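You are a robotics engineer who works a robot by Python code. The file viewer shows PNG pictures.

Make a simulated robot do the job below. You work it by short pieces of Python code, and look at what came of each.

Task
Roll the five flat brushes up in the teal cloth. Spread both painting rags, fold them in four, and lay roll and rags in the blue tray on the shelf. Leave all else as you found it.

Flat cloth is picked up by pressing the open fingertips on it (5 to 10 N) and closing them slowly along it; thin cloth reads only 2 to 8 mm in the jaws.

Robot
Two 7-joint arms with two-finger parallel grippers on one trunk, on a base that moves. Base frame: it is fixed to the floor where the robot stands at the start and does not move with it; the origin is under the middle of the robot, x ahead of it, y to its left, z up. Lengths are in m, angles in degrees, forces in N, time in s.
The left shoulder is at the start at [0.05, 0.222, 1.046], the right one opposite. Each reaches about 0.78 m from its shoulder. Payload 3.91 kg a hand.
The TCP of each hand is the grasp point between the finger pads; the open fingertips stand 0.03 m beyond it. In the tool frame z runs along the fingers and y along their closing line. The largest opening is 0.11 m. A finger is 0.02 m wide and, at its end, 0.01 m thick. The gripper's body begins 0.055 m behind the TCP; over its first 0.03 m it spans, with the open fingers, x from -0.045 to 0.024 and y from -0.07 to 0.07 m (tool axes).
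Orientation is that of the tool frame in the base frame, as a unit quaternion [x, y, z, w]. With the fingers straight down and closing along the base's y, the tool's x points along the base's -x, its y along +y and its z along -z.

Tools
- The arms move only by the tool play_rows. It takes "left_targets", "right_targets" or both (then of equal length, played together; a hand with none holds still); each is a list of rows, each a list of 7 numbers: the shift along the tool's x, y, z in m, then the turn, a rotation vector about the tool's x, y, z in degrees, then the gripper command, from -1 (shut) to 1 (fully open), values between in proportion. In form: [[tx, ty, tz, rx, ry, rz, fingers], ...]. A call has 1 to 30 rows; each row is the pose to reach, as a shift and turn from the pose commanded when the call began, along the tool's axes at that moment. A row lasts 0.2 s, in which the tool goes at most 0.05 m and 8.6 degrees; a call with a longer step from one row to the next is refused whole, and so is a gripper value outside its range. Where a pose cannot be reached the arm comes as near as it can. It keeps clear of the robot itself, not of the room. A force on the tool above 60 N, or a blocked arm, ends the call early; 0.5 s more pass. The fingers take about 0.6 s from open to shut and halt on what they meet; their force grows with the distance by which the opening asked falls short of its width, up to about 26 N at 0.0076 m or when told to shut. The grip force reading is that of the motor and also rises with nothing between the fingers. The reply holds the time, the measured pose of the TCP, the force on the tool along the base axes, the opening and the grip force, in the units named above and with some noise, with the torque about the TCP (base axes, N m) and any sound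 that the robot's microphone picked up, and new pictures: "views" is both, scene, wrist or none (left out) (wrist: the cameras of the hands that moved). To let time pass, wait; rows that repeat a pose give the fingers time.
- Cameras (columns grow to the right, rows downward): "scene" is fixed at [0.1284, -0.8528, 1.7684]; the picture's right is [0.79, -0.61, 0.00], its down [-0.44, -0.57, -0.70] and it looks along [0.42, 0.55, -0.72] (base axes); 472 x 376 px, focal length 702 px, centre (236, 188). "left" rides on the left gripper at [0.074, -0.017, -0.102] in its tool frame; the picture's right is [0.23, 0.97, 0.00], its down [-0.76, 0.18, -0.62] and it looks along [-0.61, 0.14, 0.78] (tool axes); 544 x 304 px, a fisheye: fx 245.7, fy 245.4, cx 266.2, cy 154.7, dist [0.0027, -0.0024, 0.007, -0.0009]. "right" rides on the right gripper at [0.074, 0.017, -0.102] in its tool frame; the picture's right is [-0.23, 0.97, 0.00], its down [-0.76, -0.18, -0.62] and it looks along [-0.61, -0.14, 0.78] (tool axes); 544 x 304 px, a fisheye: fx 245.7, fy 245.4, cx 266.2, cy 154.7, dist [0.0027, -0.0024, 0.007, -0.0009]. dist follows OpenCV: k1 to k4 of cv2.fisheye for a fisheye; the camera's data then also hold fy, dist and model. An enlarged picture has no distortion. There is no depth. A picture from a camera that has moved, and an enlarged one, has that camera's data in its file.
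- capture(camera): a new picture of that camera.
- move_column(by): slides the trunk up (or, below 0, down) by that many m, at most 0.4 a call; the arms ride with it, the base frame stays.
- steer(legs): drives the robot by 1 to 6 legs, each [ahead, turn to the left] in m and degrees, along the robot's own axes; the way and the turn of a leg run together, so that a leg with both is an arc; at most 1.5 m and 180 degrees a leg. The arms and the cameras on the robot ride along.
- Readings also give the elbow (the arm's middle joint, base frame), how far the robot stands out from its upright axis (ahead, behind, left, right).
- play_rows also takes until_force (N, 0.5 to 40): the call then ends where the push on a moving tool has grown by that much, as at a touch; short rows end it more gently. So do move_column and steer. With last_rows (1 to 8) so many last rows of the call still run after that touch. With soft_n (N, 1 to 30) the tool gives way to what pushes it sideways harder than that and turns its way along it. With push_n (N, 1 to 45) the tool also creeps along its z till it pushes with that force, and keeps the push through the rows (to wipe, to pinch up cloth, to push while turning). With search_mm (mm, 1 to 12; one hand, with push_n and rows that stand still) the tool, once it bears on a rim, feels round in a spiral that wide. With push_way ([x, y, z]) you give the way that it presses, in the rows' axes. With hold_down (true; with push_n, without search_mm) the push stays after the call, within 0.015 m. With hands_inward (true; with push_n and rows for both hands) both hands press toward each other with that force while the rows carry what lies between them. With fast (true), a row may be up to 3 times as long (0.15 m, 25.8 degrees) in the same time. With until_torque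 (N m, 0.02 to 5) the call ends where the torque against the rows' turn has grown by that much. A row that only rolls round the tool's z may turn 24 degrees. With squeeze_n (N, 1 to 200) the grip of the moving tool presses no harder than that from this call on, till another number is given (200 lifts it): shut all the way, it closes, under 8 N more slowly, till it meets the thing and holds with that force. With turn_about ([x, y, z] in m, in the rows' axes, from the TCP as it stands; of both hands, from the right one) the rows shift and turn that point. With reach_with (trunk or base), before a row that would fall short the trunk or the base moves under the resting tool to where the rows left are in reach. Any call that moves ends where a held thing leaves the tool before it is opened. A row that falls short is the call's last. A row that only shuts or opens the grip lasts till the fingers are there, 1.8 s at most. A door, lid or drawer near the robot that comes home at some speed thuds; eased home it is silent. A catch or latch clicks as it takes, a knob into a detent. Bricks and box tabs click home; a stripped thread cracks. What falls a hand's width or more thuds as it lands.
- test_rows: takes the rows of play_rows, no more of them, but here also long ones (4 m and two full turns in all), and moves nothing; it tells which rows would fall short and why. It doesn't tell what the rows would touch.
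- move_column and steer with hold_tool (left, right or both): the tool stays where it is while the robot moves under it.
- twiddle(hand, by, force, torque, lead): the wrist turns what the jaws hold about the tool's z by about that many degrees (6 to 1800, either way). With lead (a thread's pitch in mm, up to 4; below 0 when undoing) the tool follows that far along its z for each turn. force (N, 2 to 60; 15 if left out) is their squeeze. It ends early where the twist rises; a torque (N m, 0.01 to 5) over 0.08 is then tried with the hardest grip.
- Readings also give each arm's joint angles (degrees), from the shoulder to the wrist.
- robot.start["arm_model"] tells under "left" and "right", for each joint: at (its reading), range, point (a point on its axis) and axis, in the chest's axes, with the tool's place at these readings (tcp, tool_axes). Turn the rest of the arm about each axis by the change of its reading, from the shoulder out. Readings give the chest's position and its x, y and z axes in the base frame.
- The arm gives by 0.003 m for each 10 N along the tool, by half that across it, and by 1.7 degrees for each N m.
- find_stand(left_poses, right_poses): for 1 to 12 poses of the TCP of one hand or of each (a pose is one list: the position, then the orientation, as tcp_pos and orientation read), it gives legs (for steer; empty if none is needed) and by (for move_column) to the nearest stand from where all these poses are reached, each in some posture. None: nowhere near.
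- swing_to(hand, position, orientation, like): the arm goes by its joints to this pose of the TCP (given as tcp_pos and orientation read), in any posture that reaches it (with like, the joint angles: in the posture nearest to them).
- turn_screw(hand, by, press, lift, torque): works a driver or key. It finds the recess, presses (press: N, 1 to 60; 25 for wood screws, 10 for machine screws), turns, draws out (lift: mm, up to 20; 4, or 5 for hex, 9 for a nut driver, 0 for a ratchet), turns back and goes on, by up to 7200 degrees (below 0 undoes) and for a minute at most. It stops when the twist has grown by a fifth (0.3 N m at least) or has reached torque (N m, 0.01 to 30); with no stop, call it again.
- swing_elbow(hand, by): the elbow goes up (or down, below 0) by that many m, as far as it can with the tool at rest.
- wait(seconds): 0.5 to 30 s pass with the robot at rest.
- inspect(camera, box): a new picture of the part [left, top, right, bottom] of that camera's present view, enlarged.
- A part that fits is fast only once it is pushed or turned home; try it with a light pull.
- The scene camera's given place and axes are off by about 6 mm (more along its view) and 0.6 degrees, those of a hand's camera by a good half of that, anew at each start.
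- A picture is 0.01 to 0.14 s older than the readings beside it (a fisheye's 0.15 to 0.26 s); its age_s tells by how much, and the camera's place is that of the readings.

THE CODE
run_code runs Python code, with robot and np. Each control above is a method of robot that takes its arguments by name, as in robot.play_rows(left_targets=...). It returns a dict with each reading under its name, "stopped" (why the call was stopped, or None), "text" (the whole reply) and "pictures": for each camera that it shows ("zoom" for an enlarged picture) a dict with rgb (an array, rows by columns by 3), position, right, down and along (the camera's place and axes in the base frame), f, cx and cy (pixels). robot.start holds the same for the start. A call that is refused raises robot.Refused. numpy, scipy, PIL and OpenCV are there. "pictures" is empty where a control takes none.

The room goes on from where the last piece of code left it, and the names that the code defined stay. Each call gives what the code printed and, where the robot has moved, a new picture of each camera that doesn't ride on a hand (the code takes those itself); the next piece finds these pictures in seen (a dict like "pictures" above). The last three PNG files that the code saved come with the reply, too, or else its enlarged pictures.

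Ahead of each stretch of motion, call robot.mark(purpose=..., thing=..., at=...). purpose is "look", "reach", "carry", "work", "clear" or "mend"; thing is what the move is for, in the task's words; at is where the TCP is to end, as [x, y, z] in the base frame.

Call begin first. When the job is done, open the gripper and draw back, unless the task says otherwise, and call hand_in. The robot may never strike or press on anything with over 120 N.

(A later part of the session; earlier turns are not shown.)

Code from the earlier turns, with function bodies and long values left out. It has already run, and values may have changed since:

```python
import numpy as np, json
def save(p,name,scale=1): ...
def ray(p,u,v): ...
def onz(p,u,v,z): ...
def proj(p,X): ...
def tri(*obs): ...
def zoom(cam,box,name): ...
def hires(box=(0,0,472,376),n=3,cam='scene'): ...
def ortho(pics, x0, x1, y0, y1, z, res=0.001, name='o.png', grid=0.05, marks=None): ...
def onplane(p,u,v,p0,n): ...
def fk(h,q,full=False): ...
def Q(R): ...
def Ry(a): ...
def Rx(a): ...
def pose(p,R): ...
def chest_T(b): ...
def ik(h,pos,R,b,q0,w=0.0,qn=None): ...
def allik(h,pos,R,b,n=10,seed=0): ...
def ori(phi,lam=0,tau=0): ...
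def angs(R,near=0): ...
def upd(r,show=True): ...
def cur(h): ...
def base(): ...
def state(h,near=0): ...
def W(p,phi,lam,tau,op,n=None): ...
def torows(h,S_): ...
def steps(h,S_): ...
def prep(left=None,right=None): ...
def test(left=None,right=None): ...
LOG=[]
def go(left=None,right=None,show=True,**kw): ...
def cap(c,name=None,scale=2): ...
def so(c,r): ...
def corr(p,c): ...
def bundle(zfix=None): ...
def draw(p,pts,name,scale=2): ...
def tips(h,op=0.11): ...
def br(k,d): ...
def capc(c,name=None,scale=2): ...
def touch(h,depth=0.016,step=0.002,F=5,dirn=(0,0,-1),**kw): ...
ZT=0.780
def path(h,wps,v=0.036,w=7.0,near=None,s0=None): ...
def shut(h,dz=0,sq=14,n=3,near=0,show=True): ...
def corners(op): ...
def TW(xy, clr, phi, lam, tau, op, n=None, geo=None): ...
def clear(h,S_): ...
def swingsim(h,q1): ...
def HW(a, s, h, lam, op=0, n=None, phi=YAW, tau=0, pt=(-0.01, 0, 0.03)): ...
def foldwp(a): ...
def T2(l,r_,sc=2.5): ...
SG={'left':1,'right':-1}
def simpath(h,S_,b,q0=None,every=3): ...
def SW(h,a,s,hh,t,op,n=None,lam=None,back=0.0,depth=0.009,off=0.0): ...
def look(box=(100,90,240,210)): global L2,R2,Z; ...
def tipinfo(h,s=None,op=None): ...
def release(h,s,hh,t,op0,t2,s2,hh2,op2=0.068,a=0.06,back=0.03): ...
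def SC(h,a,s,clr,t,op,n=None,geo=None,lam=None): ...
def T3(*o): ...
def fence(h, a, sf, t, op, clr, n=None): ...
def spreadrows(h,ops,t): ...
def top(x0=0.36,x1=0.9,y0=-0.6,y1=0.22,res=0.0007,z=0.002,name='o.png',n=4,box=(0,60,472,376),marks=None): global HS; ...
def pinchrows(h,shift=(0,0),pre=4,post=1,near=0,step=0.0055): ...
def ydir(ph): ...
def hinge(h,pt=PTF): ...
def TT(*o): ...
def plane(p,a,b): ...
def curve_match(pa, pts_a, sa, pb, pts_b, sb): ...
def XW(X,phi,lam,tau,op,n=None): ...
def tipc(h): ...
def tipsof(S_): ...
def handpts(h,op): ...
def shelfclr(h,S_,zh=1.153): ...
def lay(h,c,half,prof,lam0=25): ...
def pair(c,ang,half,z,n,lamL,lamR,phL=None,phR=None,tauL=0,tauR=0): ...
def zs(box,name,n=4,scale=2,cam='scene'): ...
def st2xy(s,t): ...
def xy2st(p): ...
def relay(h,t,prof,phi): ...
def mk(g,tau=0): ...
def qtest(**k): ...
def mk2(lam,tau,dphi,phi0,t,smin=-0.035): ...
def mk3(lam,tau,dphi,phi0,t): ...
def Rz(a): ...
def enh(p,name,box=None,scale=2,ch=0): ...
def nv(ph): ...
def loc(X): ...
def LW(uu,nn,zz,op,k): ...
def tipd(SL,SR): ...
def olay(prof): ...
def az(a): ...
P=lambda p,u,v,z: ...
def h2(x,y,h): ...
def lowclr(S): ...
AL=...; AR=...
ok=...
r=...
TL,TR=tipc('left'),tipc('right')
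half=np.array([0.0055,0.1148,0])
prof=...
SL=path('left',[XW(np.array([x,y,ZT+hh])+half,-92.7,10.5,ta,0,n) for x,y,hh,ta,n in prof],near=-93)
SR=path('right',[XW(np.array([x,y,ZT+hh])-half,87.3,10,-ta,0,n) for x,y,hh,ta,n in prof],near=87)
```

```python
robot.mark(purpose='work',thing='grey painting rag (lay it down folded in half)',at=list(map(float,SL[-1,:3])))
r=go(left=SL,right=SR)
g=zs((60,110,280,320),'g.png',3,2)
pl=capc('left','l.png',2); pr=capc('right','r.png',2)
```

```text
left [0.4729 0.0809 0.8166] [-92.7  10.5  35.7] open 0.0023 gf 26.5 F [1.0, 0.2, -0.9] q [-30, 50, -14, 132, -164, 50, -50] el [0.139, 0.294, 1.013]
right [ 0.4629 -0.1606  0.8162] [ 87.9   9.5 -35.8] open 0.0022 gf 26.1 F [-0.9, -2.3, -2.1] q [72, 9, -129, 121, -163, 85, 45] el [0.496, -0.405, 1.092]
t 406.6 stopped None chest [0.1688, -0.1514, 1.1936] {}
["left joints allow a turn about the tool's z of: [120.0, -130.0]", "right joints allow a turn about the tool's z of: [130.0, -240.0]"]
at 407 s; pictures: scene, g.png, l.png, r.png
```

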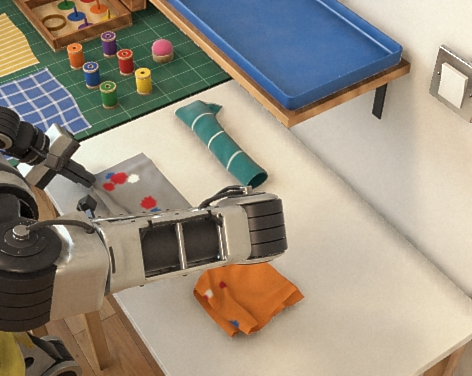

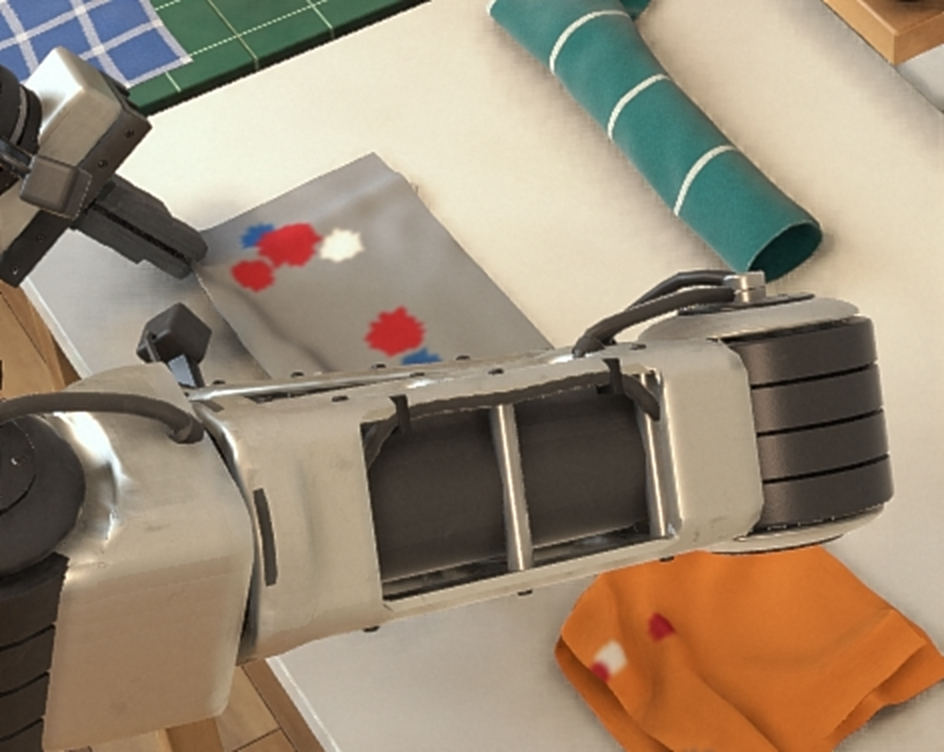

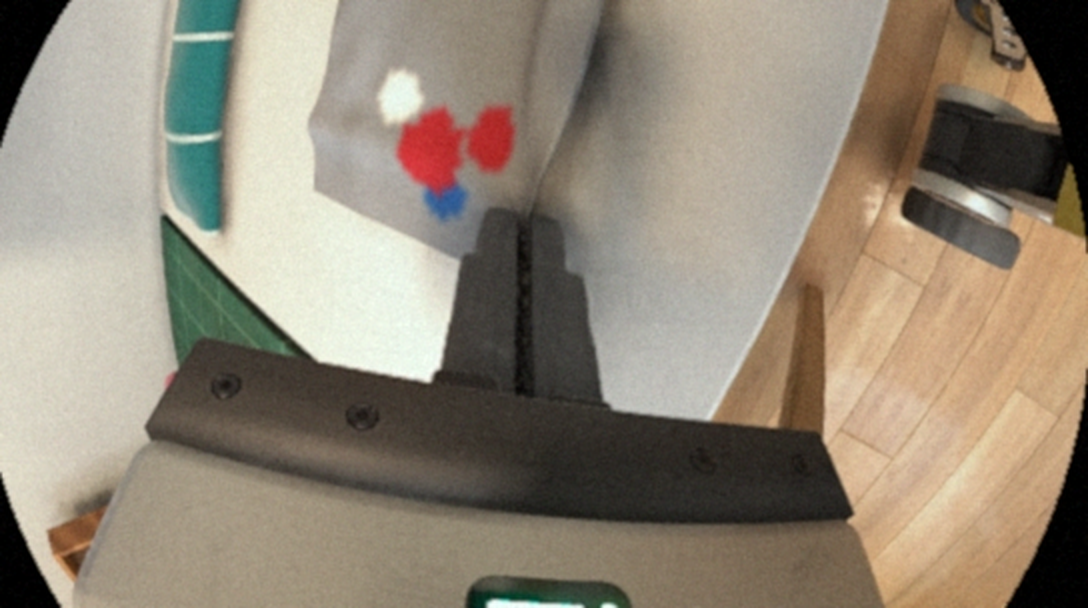

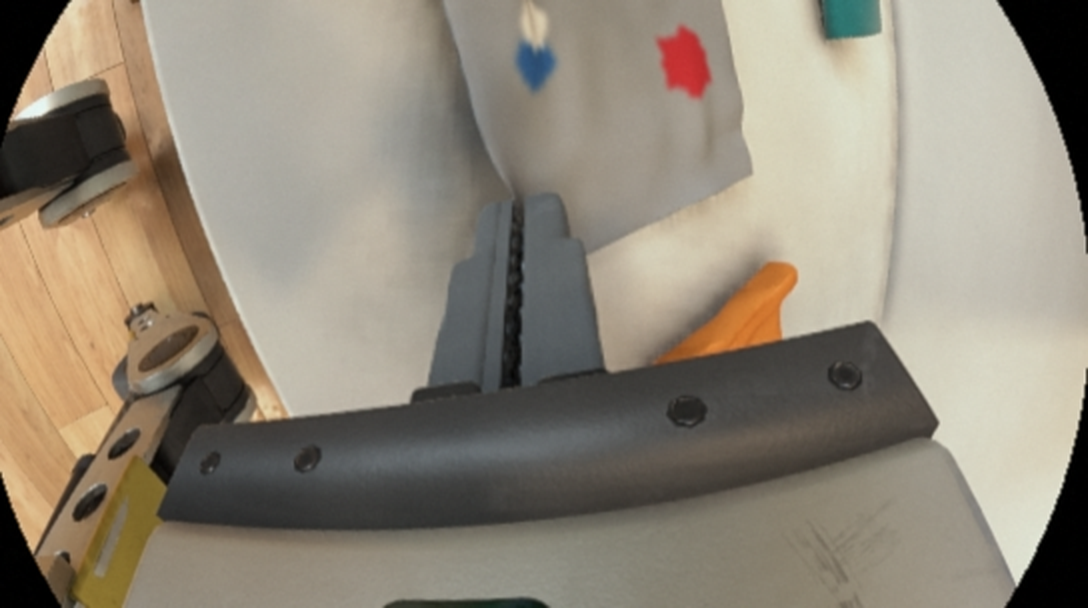

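```python
a=zs((140,40,260,150),'a.png',4,2,'left')
b=zs((270,20,390,140),'b.png',4,2,'right')
g=zs((95,140,200,215),'g.png',4,2)
print(P(pl,315,190,0.784),P(pr,752,173,0.784),tipc('left'),tipc('right'))
```

```text
[0.6119 0.0895 0.784 ] [ 0.6078 -0.1806  0.784 ] [0.4899 0.0746 0.7927] [ 0.4804 -0.1563  0.7922]
at 407 s; pictures: a.png, b.png, g.png
```

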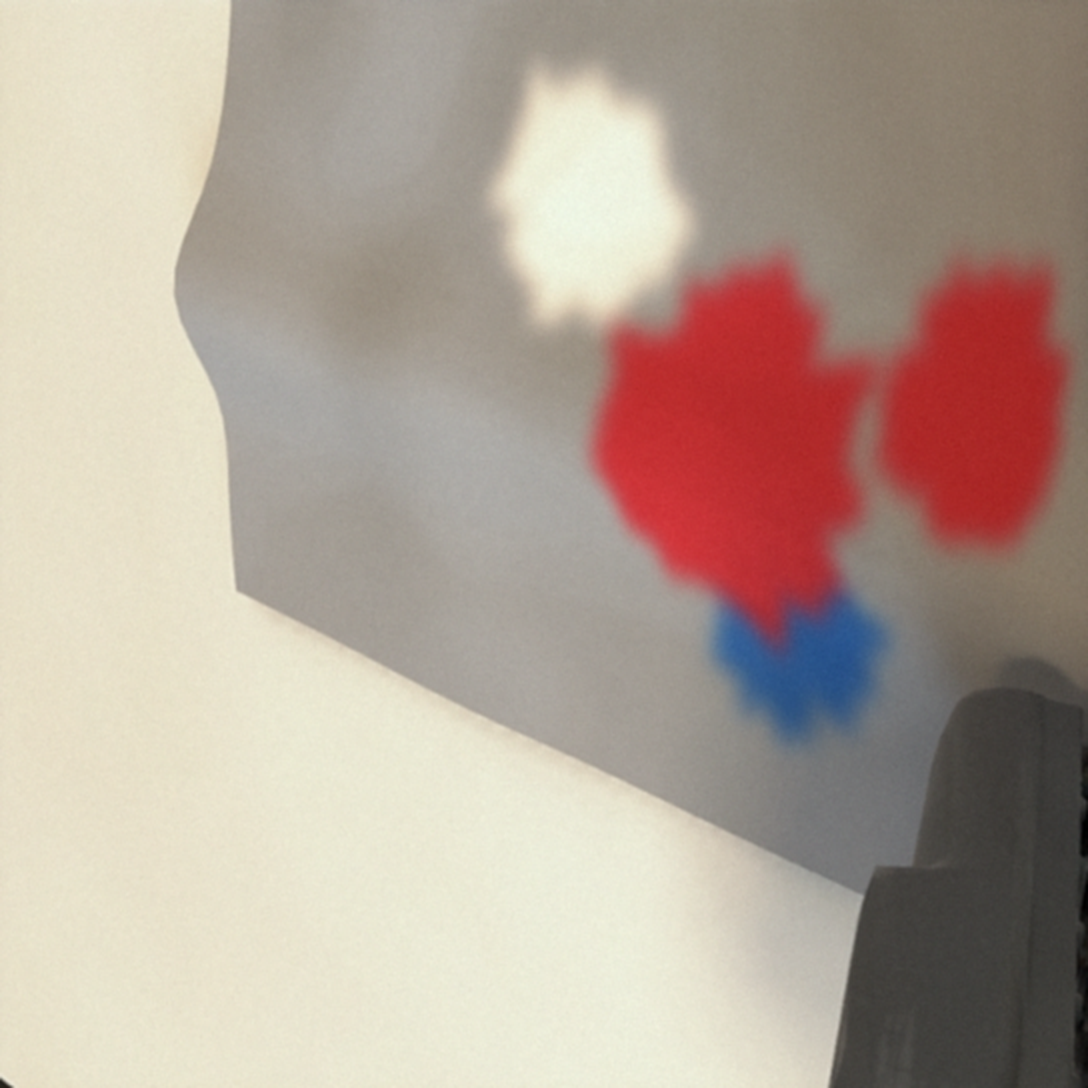

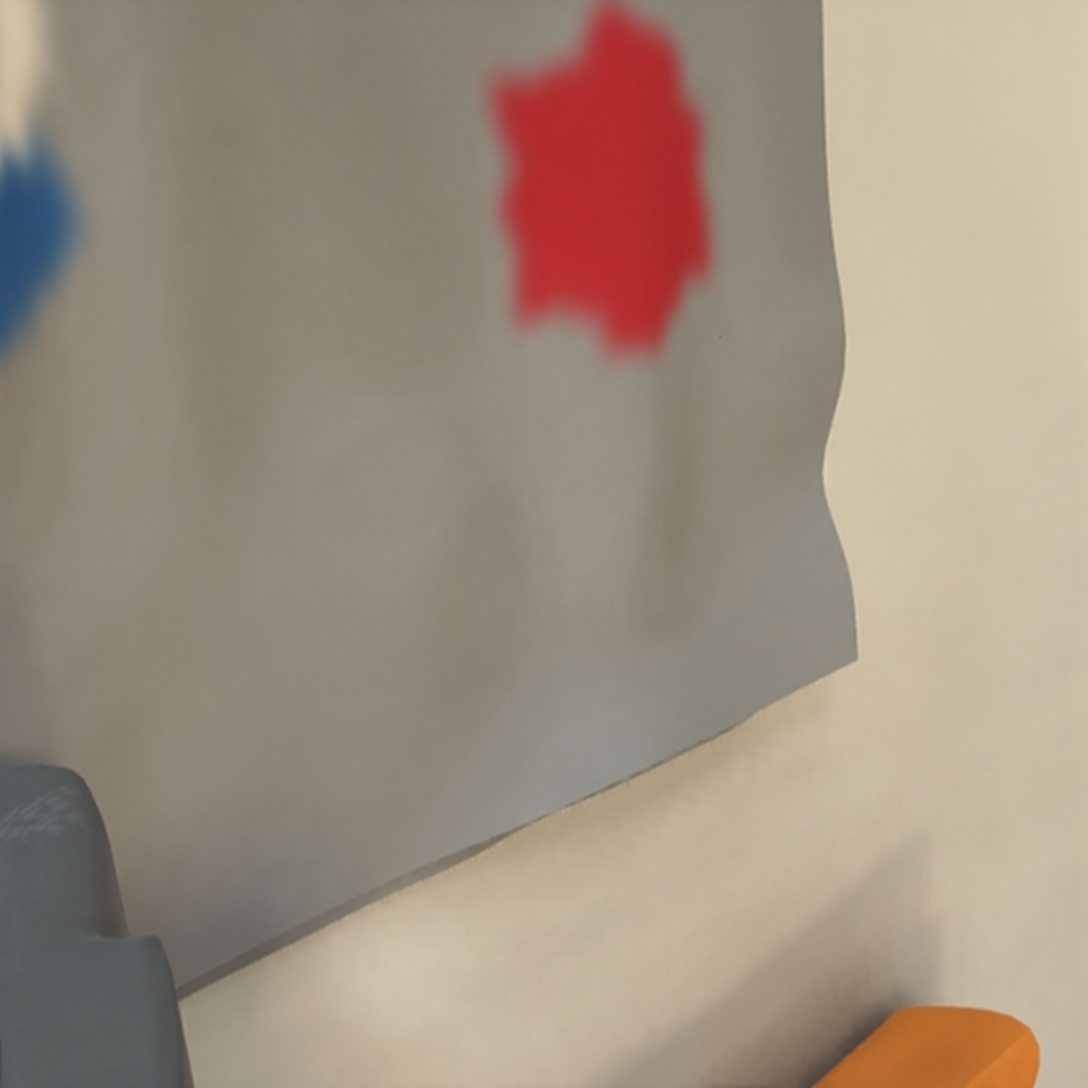

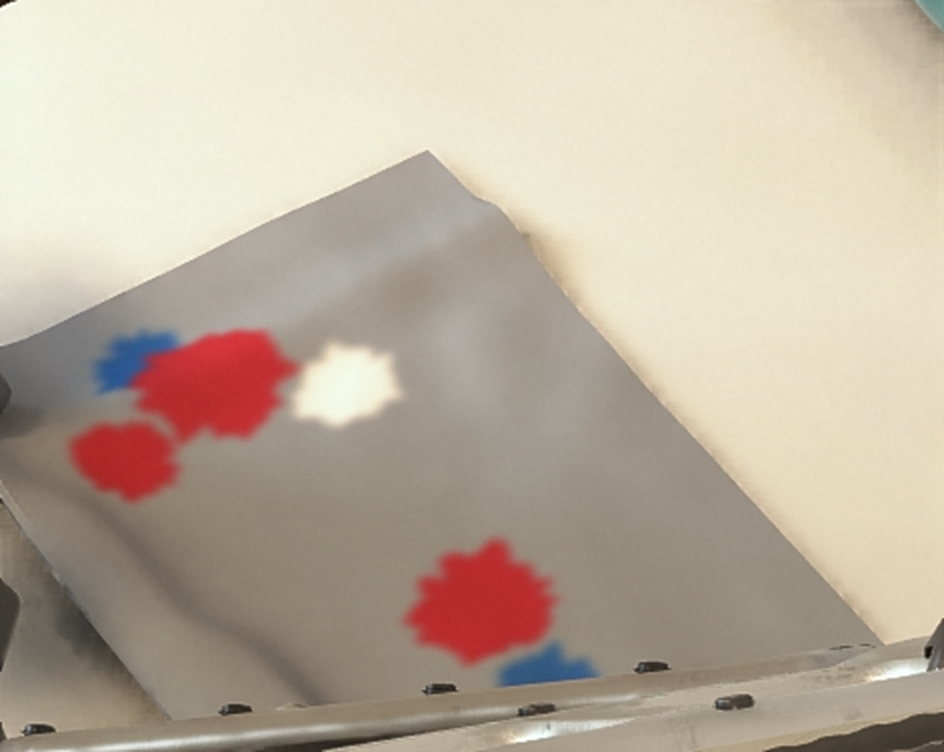

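```python
from scipy.spatial import cKDTree
def hpw(h,s): return handpts(h,s[6])@ori(*s[3:6]).T+s[:3]
def hh_clear(SL,SR): return np.array([cKDTree(hpw('left',a)).query(hpw('right',b))[0].min() for a,b in zip(SL,SR)])
TL,TR=tipc('left'),tipc('right')
up=np.array([np.cos(np.radians(36)),0,np.sin(np.radians(36))]); o1=0.02
XL=TL+up*(o1-0.002)/2; XR=TR+up*(o1-0.002)/2
PF=np.array([0.589,-0.045]); PN=np.array([0.494,-0.0415])
SL=path('left',[XW(XL,-92.7,10.5,36,o1,2),XW(XL+[-0.003,0,0],-92.7,10.5,36,o1,2),XW(XL+[-0.022,0,0.022],-88,10,30,0.028,3),TW([0.55,0.025],0.07,-42,0,10,0.04,7),TW(PF,0.05,-2,-8,0,0.05,7)],near=-93)
SR=path('right',[XW(XR,87.6,10,-36,o1,2),XW(XR+[-0.003,0,0],87.6,10,-36,o1,2),XW(XR+[-0.022,0,0.022],83,10,-30,0.028,3),TW([0.472,-0.10],0.07,40,18,-10,0.04,7),TW(PN,0.05,-2,21,0,0.05,7)],near=87)
print(len(SL),len(SR),qtest(left=SL,right=SR)); print(hh_clear(SL,SR).round(3)); shelfclr('left',SL); print(lowclr(SL).round(4),lowclr(SR).min())
```

```text
21 21 every row is in reach
[0.064 0.065 0.065 0.065 0.063 0.058 0.053 0.042 0.033 0.032 0.021 0.029
 0.015 0.014 0.006 0.011 0.004 0.014 0.009 0.015 0.016]
left hand-shelf 0.031
[0.0072 0.0059 0.0059 0.0059 0.0097 0.0189 0.0274 0.035  0.0433 0.0509
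 0.0574 0.063  0.0675 0.07   0.0701 0.0695 0.068  0.0655 0.0617 0.0566
 0.05  ] 0.005505401737046944
at 407 s; pictures: scene
```

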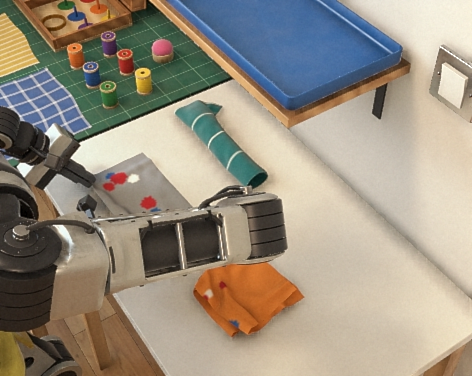

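```python
def boxpts(x,y,z,d=0.006):
    g=[np.linspace(a,b,max(2,int(abs(b-a)/d)+1)) for a,b in (x,y,z)]
    return np.array(np.meshgrid(*g)).reshape(3,-1).T
def densehand(h,op):
    A=[boxpts((-0.026,0.026),(-0.07,0.07),(-0.115,-0.055)),boxpts((-0.052,-0.02),(-0.025,0.025),(-0.115,-0.055))]
    for sy in(-1,1): A.append(boxpts((-0.012,0.012),(sy*op/2,sy*(op/2+0.014)),(-0.055,0.03)))
    c=boxpts((-0.046,0.046),(-0.046,0.046),(-0.235,-0.115),0.008); A.append(c[np.hypot(c[:,0],c[:,1])<0.047])
    A.append(boxpts((0.056,0.106),(-0.017*SG[h]-0.022,-0.017*SG[h]+0.022),(-0.137,-0.088)))
    A.append(boxpts((0.04,0.07),(-0.02,0.02),(-0.15,-0.12)))
    return np.concatenate(A)
def hpw(h,s): return densehand(h,s[6])@ori(*s[3:6]).T+s[:3]
def hh_clear(SL,SR): return np.array([cKDTree(hpw('left',a)).query(hpw('right',b))[0].min() for a,b in zip(SL,SR)])
PF=np.array([0.590,-0.045]); PN=np.array([0.493,-0.0415])
SL=path('left',[XW(XL,-92.7,10.5,36,o1,2),XW(XL+[-0.003,0,0],-92.7,10.5,36,o1,2),XW(XL+[-0.02,0.002,0.022],-88,10,30,0.028,3),TW([0.565,0.045],0.07,-35,-4,4,0.04,8),TW(PF,0.05,-2,-9,0,0.05,6)],near=-93)
SR=path('right',[XW(XR,87.6,10,-36,o1,2),XW(XR+[-0.003,0,0],87.6,10,-36,o1,2),XW(XR+[-0.02,-0.002,0.022],83,10,-30,0.028,3),TW([0.468,-0.115],0.07,32,24,-10,0.04,8),TW(PN,0.05,-2,26,0,0.05,6)],near=87)
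print(len(SL),len(SR),qtest(left=SL,right=SR)); print(hh_clear(SL,SR).round(3)); shelfclr('left',SL); print(lowclr(SL).min(),lowclr(SR).min())
```

```text
21 21 every row is in reach
[0.064 0.065 0.065 0.065 0.064 0.06  0.057 0.05  0.044 0.044 0.051 0.056
 0.047 0.051 0.052 0.044 0.036 0.035 0.035 0.025 0.025]
left hand-shelf 0.027
0.0058884484944968785 0.005505401737046944
at 407 s; pictures: scene
```

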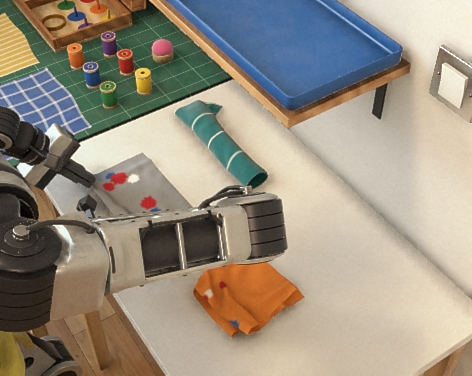

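```python
SL=path('left',[XW(XL,-92.7,10.5,36,o1,2),XW(XL+[-0.003,0,0],-92.7,10.5,36,o1,2),XW(XL+[-0.02,0.002,0.022],-88,10,30,0.028,3),TW([0.562,0.045],0.06,-35,-3,4,0.04,8),TW(PF,0.04,-2,-8,0,0.05,6)],near=-93)
SR=path('right',[XW(XR,87.6,10,-36,o1,2),XW(XR+[-0.003,0,0],87.6,10,-36,o1,2),XW(XR+[-0.02,-0.002,0.022],83,10,-30,0.028,3),TW([0.468,-0.115],0.06,32,24,-10,0.04,8),TW(PN,0.04,-2,26,0,0.05,6)],near=87)
t=qtest(left=SL,right=SR); c=hh_clear(SL,SR).min(); m=shelfclr('left',SL); print(t,c)
if 'every row' in t and c>0.018 and m>0.02 and min(lowclr(SL).min(),lowclr(SR).min())>0.003:
    robot.mark(purpose='reach',thing='grey painting rag (middle line, for the second fold)',at=list(map(float,SL[-1,:3])))
    r=go(left=SL,right=SR)
    pl=capc('left','l.png',2); pr=capc('right','r.png',2)
    g=zs((60,60,300,300),'g.png',3,2)
```

```text
left hand-shelf 0.037
every row is in reach 0.022159351353558697
left [ 0.594  -0.0444  0.8515] [-2.2 -7.6  0.1] open 0.0504 gf 0.1 F [-1.4, 1.0, -1.0] q [46, 23, -58, 90, -124, 104, 51] el [0.43, 0.17, 1.007]
right [ 0.4785 -0.0414  0.8518] [-1.8 26.2  0.3] open 0.05 gf 0.1 F [-0.4, -1.7, -0.5] q [62, -8, -103, 98, -143, 95, 111] el [0.474, -0.315, 1.053]
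t 411.9 stopped None chest [0.1687, -0.1514, 1.1938] {}
["left joints allow a turn about the tool's z of: [230.0, -130.0]", "right joints allow a turn about the tool's z of: [80.0, -300.0]"]
at 412 s; pictures: scene, l.png, r.png, g.png
```

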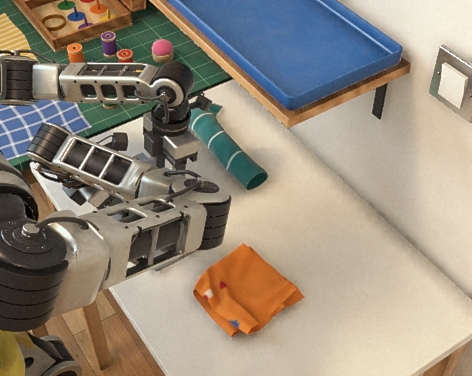

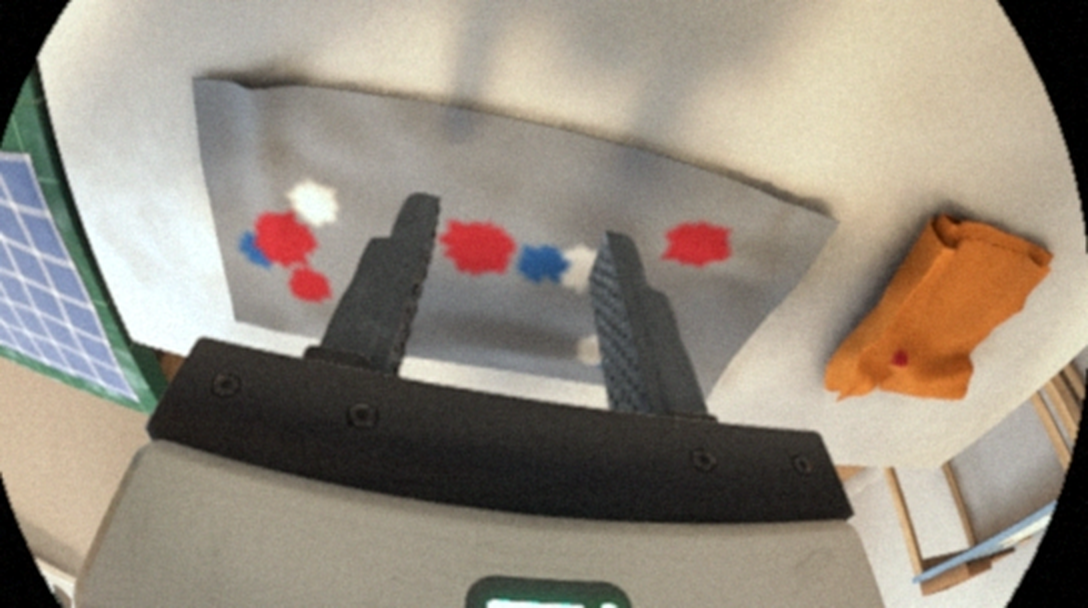

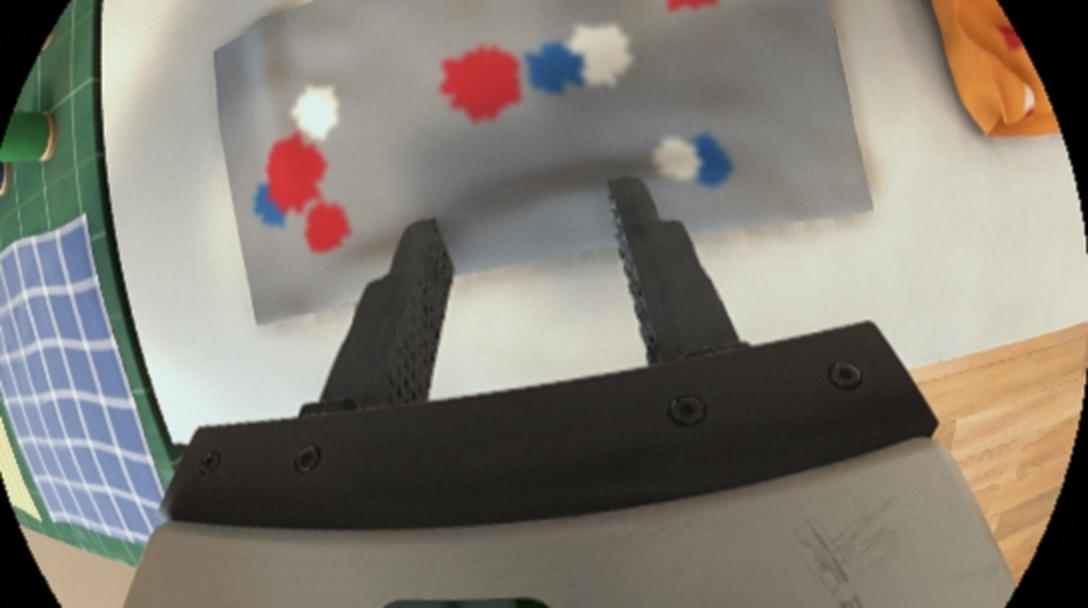

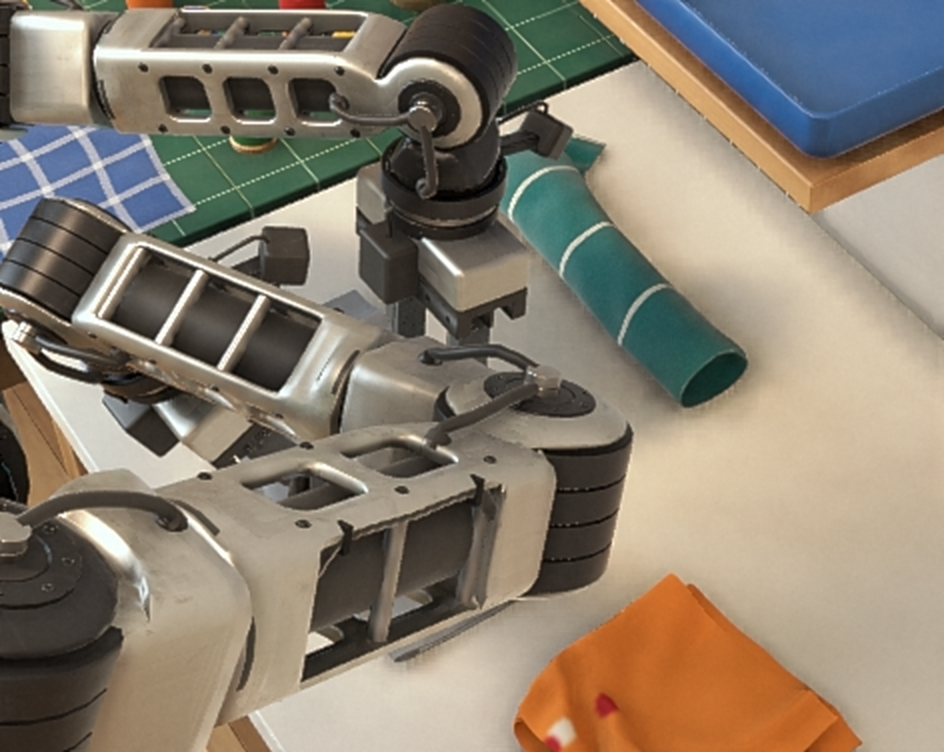

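```python
zc=0.784
A_=P(pl,193,78,zc); B_=P(pl,836,219,zc); C_=P(pr,257,324,zc); D_=P(pr,873,209,zc)
print(A_,B_,C_,D_); print((A_+B_)/2,(C_+D_)/2)
print('hem mid',P(pl,520,118,zc),'spine mid',P(pr,540,257,0.787),P(pl,500,373,0.787))
a=zs((170,20,350,120),'a.png',4,2,'left')
b=zs((85,20,200,100),'b.png',4,2,'left')
c=zs((330,60,440,150),'c.png',4,2,'left')
```

```text
[0.6175 0.0896 0.784 ] [ 0.6053 -0.1799  0.784 ] [0.4801 0.1001 0.784 ] [ 0.4702 -0.1776  0.784 ]
[ 0.6114 -0.0452  0.784 ] [ 0.4752 -0.0388  0.784 ]
hem mid [ 0.6133 -0.0394  0.784 ] spine mid [ 0.4787 -0.0374  0.787 ] [ 0.4717 -0.0538  0.787 ]
at 412 s; pictures: a.png, b.png, c.png
```

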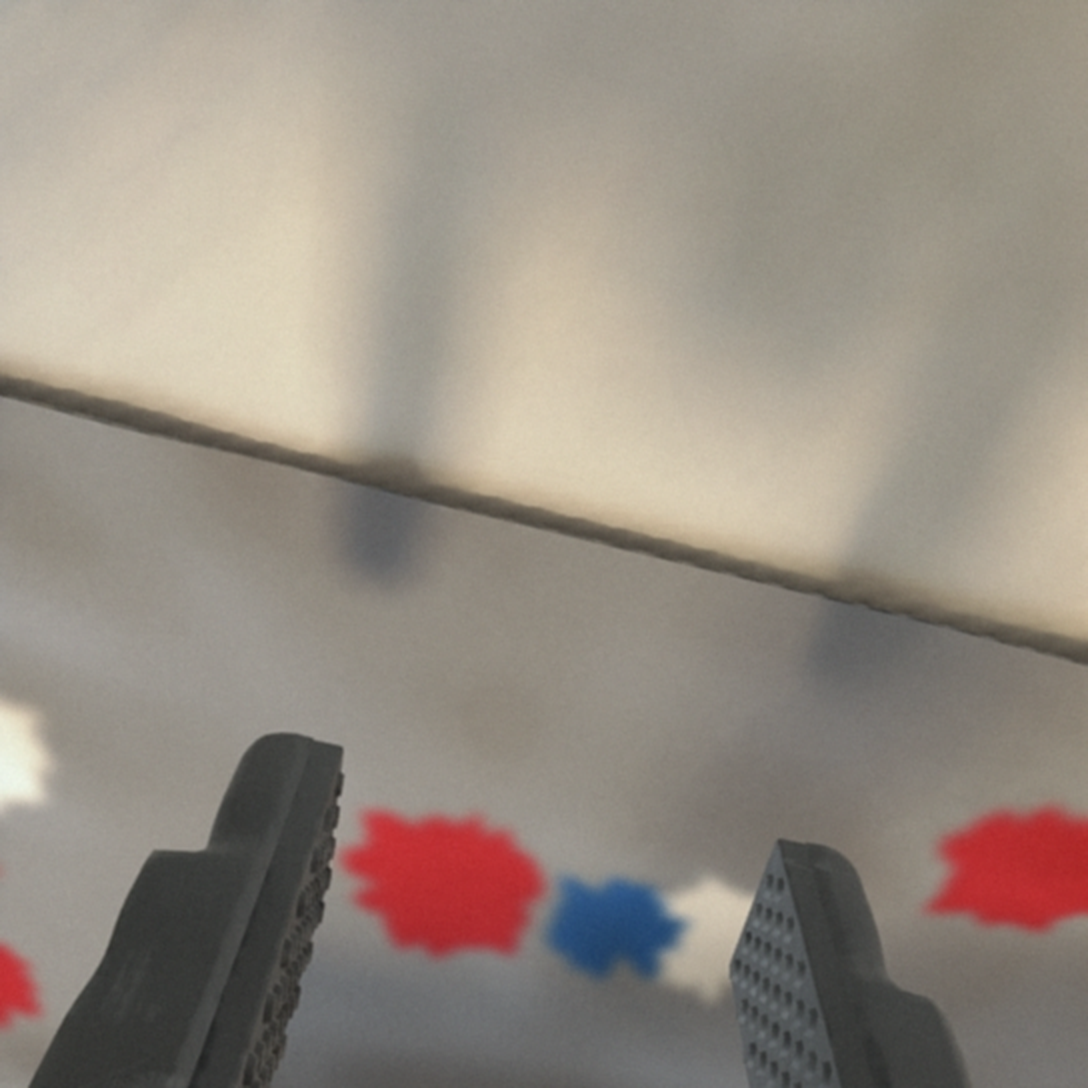

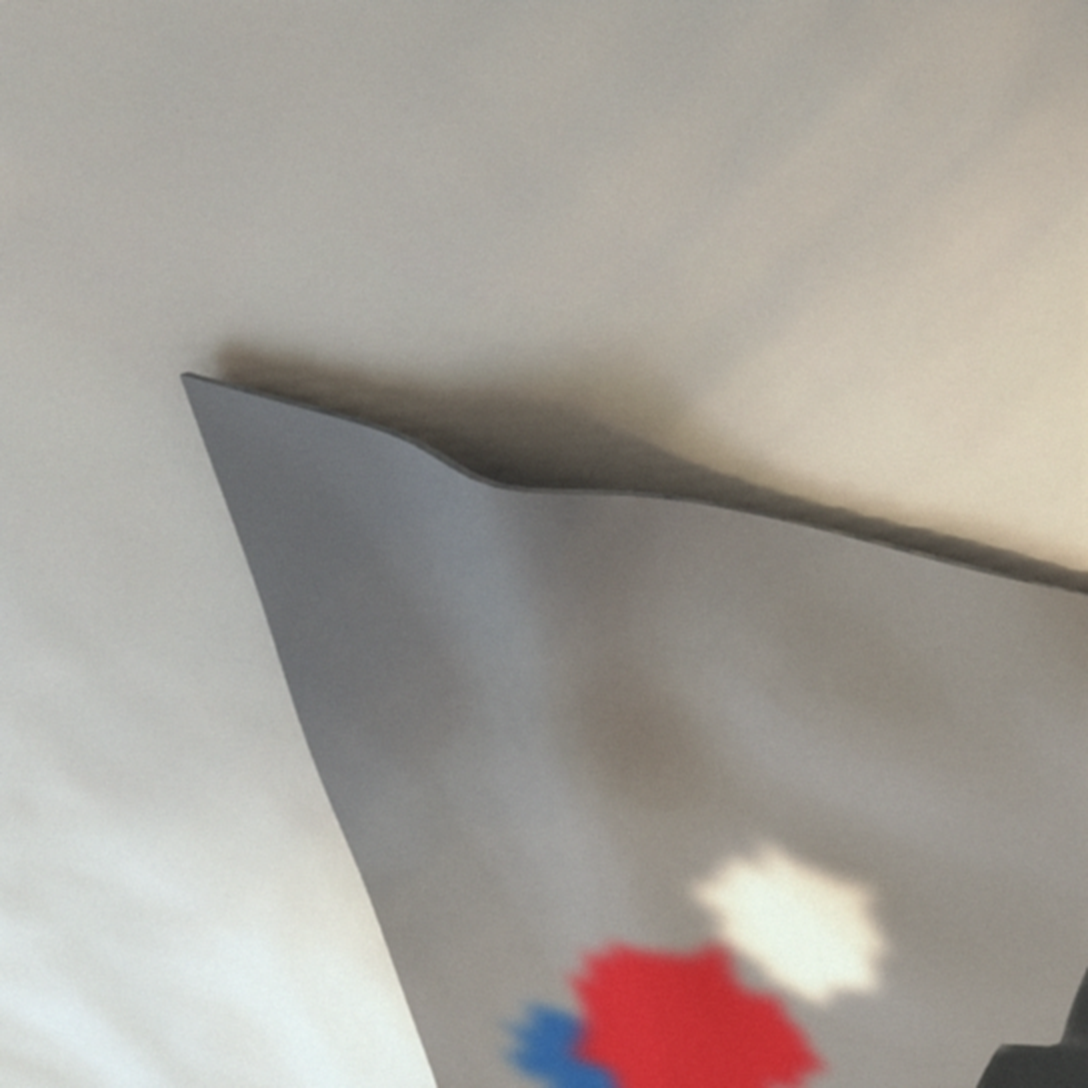

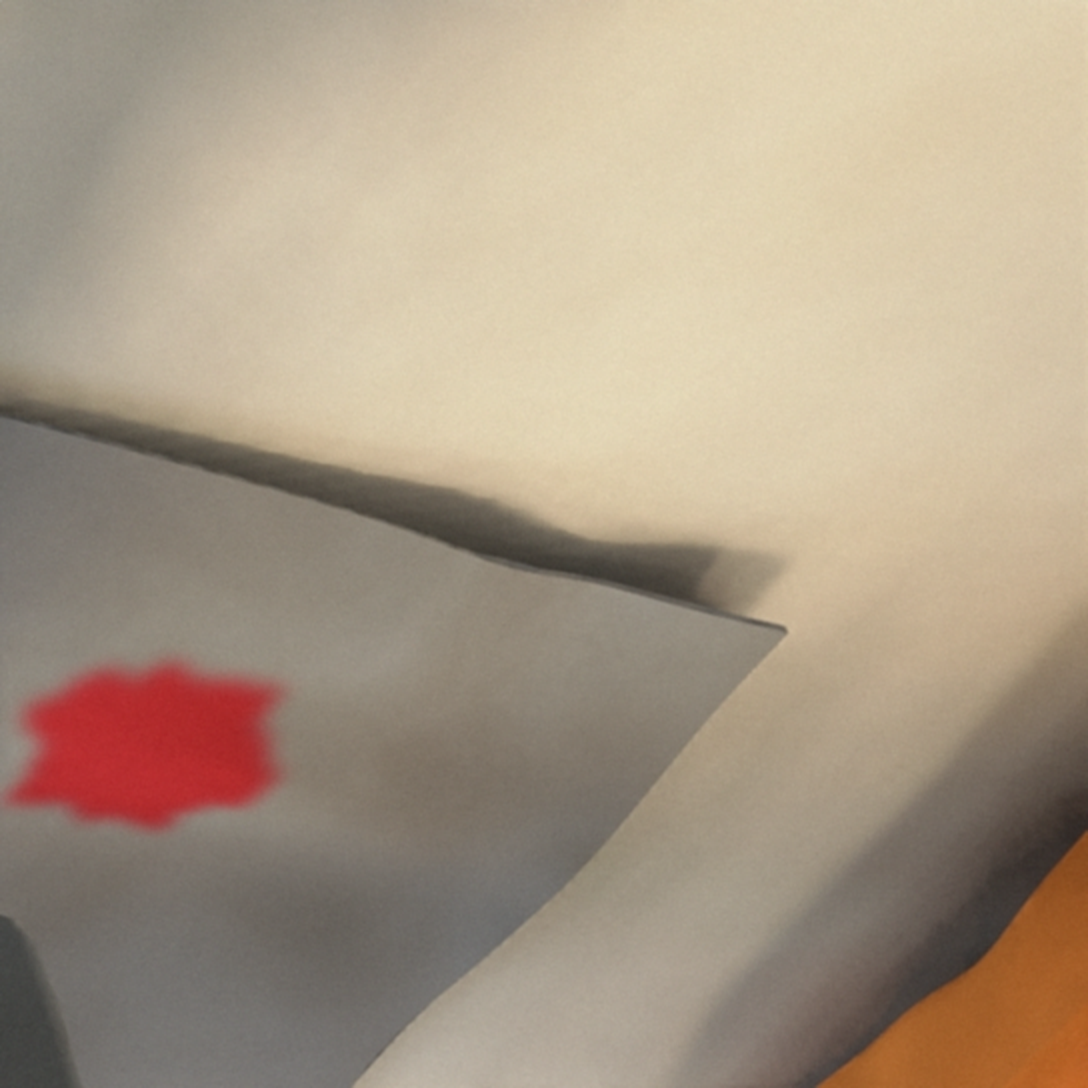

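```python
print(state('left',0).round(4),state('right',0).round(4))
PF=np.array([0.585,-0.044]); PN=np.array([0.497,-0.040])
SL=path('left',[TW(PF,0.018,-2.6,-8,0,0.05,2),TW(PF,0.0065,-2.6,-8,0,0.05,3)],near=0)
SR=path('right',[TW(PN,0.018,-2.6,26,0,0.05,2),TW(PN,0.0065,-2.6,26,0,0.05,3)],near=0)
t=qtest(left=SL,right=SR); c=hh_clear(SL,SR).min(); print(t,c)
if 'every row' in t and c>0.012 and min(lowclr(SL).min(),lowclr(SR).min())>0.003:
    robot.mark(purpose='reach',thing='grey painting rag (pinch both layers on the middle line)',at=list(map(float,SL[-1,:3])))
    r=go(left=SL,right=SR,show=False); print(r['stopped'])
    AL=pinchrows('left',near=0,step=0.0037); AR=pinchrows('right',near=0,step=0.0037)
    r=go(left=AL[:-2],right=AR[:-2],push_n=8,squeeze_n=26)
    pl=capc('left','l.png',2); pr=capc('right','r.png',2)
    a=zs((210,40,320,150),'a.png',4,2,'left')
```

```text
[ 0.594  -0.0444  0.8515 -2.187  -7.5688  0.085   0.05  ] [ 0.4785 -0.0414  0.8518 -1.8113 26.2335  0.3044  0.05  ]
every row is in reach 0.01409419781919282
None
left [ 0.5883 -0.0448  0.8133] [-2.3 -8.1 -0.2] open 0.0131 gf 2.7 F [-2.2, 0.7, 8.7] q [44, 22, -60, 86, -126, 99, 49] el [0.421, 0.168, 0.997]
right [ 0.4878 -0.0381  0.8128] [-2.7 26.6  0. ] open 0.013 gf 1.3 F [-2.1, -2.5, 9.5] q [59, -9, -106, 90, -146, 90, 111] el [0.465, -0.31, 1.039]
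t 418.3 stopped None chest [0.1675, -0.1518, 1.1939] {}
["left joints allow a turn about the tool's z of: [230.0, -140.0]", "right joints allow a turn about the tool's z of: [70.0, -300.0]"]
at 418 s; pictures: scene, l.png, r.png, a.png
```

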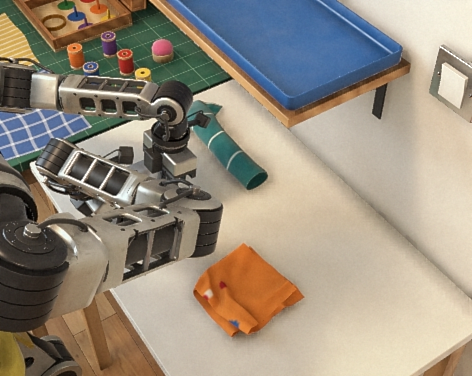

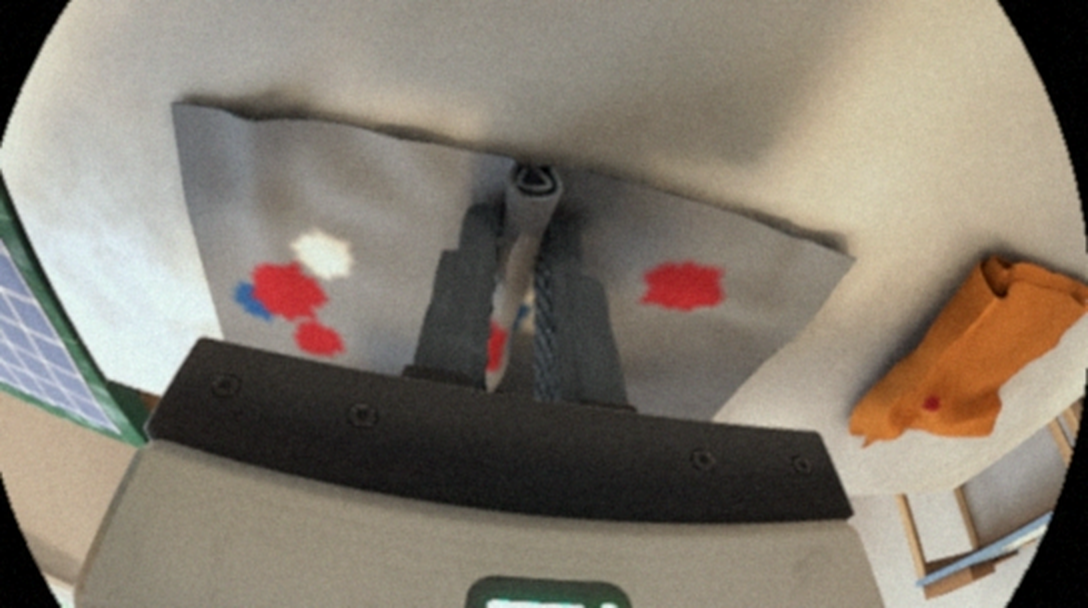

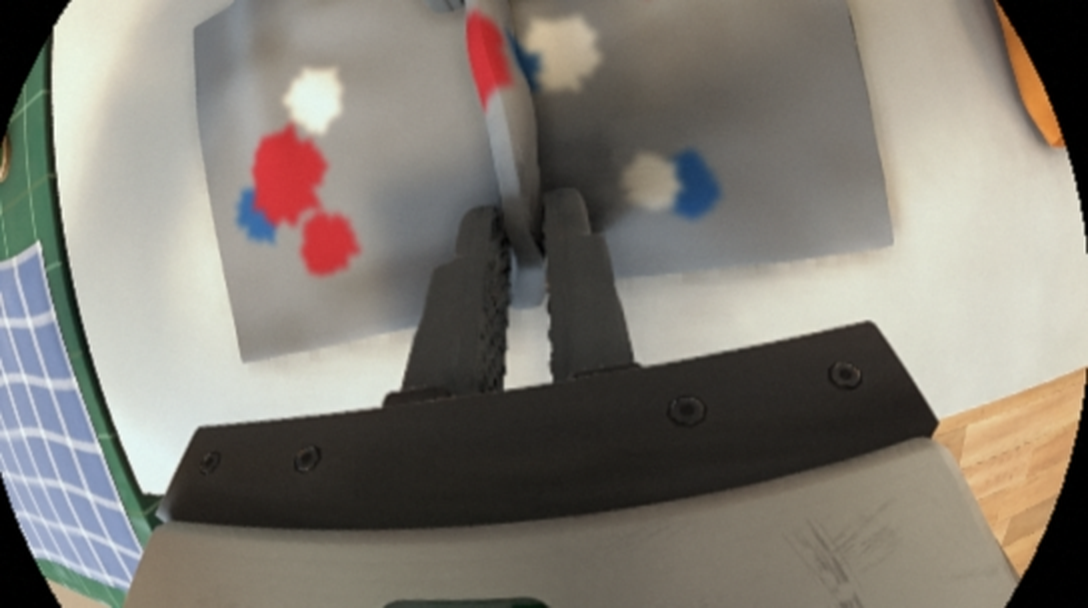

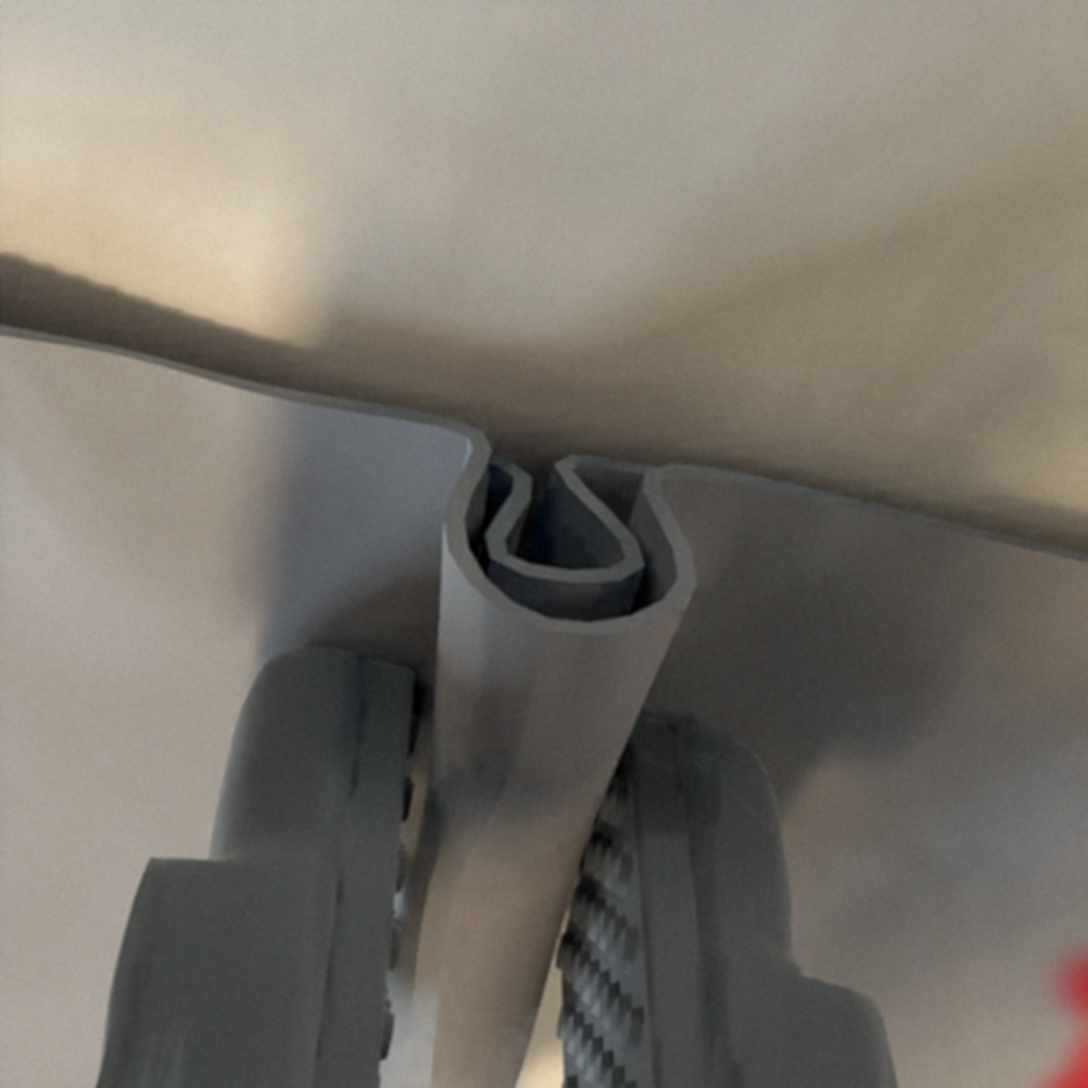

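```python
r=go(left=AL[-2:],right=AR[-2:],push_n=8,squeeze_n=26)
TL,TR=tipc('left'),tipc('right'); print(TL,TR,np.linalg.norm(TL-TR))
if max(r['left_opening'],r['right_opening'])<0.0065:
    robot.mark(purpose='work',thing='grey painting rag (lift by the middle line: second fold)',at=list(map(float,cur('left')[0]+[0,0,0.045])))
    r=robot.move_column(by=0.045); LOG.append(r['text']); upd(r,True); print(r['trunk travel left (down, up)'])
pl=capc('left','l.png',2); pr=capc('right','r.png',2)
a=zs((210,40,320,150),'a.png',4,2,'left')
```

```text
left [ 0.588  -0.0438  0.8139] [-3.1 -8.2  0.1] open 0.0034 gf 26.3 F [-1.9, -0.5, 5.8] q [44, 23, -60, 86, -126, 99, 48] el [0.422, 0.168, 0.998]
right [ 0.4869 -0.0399  0.8129] [-2.6 26.  -0.2] open 0.0034 gf 26.1 F [0.0, -0.3, 4.6] q [59, -8, -106, 91, -146, 90, 110] el [0.465, -0.312, 1.039]
t 419.4 stopped None chest [0.1681, -0.1516, 1.1939] {}
["left joints allow a turn about the tool's z of: [230.0, -140.0]", "right joints allow a turn about the tool's z of: [70.0, -300.0]"]
[ 0.5838 -0.0435  0.7842] [ 0.5    -0.0406  0.7859] 0.08378301431993668
left [ 0.5878 -0.0431  0.8555] [-3.  -8.4  0.2] open 0.0034 gf 26.2 F [-1.8, -0.9, -0.7] q [44, 23, -60, 86, -126, 99, 48] el [0.421, 0.168, 1.042]
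right [ 0.4872 -0.0407  0.8547] [-2.7 25.7 -0.3] open 0.0034 gf 26.3 F [-0.6, -2.2, -2.6] q [59, -8, -106, 90, -146, 90, 110] el [0.465, -0.313, 1.083]
t 420.6 stopped None chest [0.1688, -0.1514, 1.2389] {}
[-0.481, 0.001]
at 421 s; pictures: scene, l.png, r.png, a.png
```

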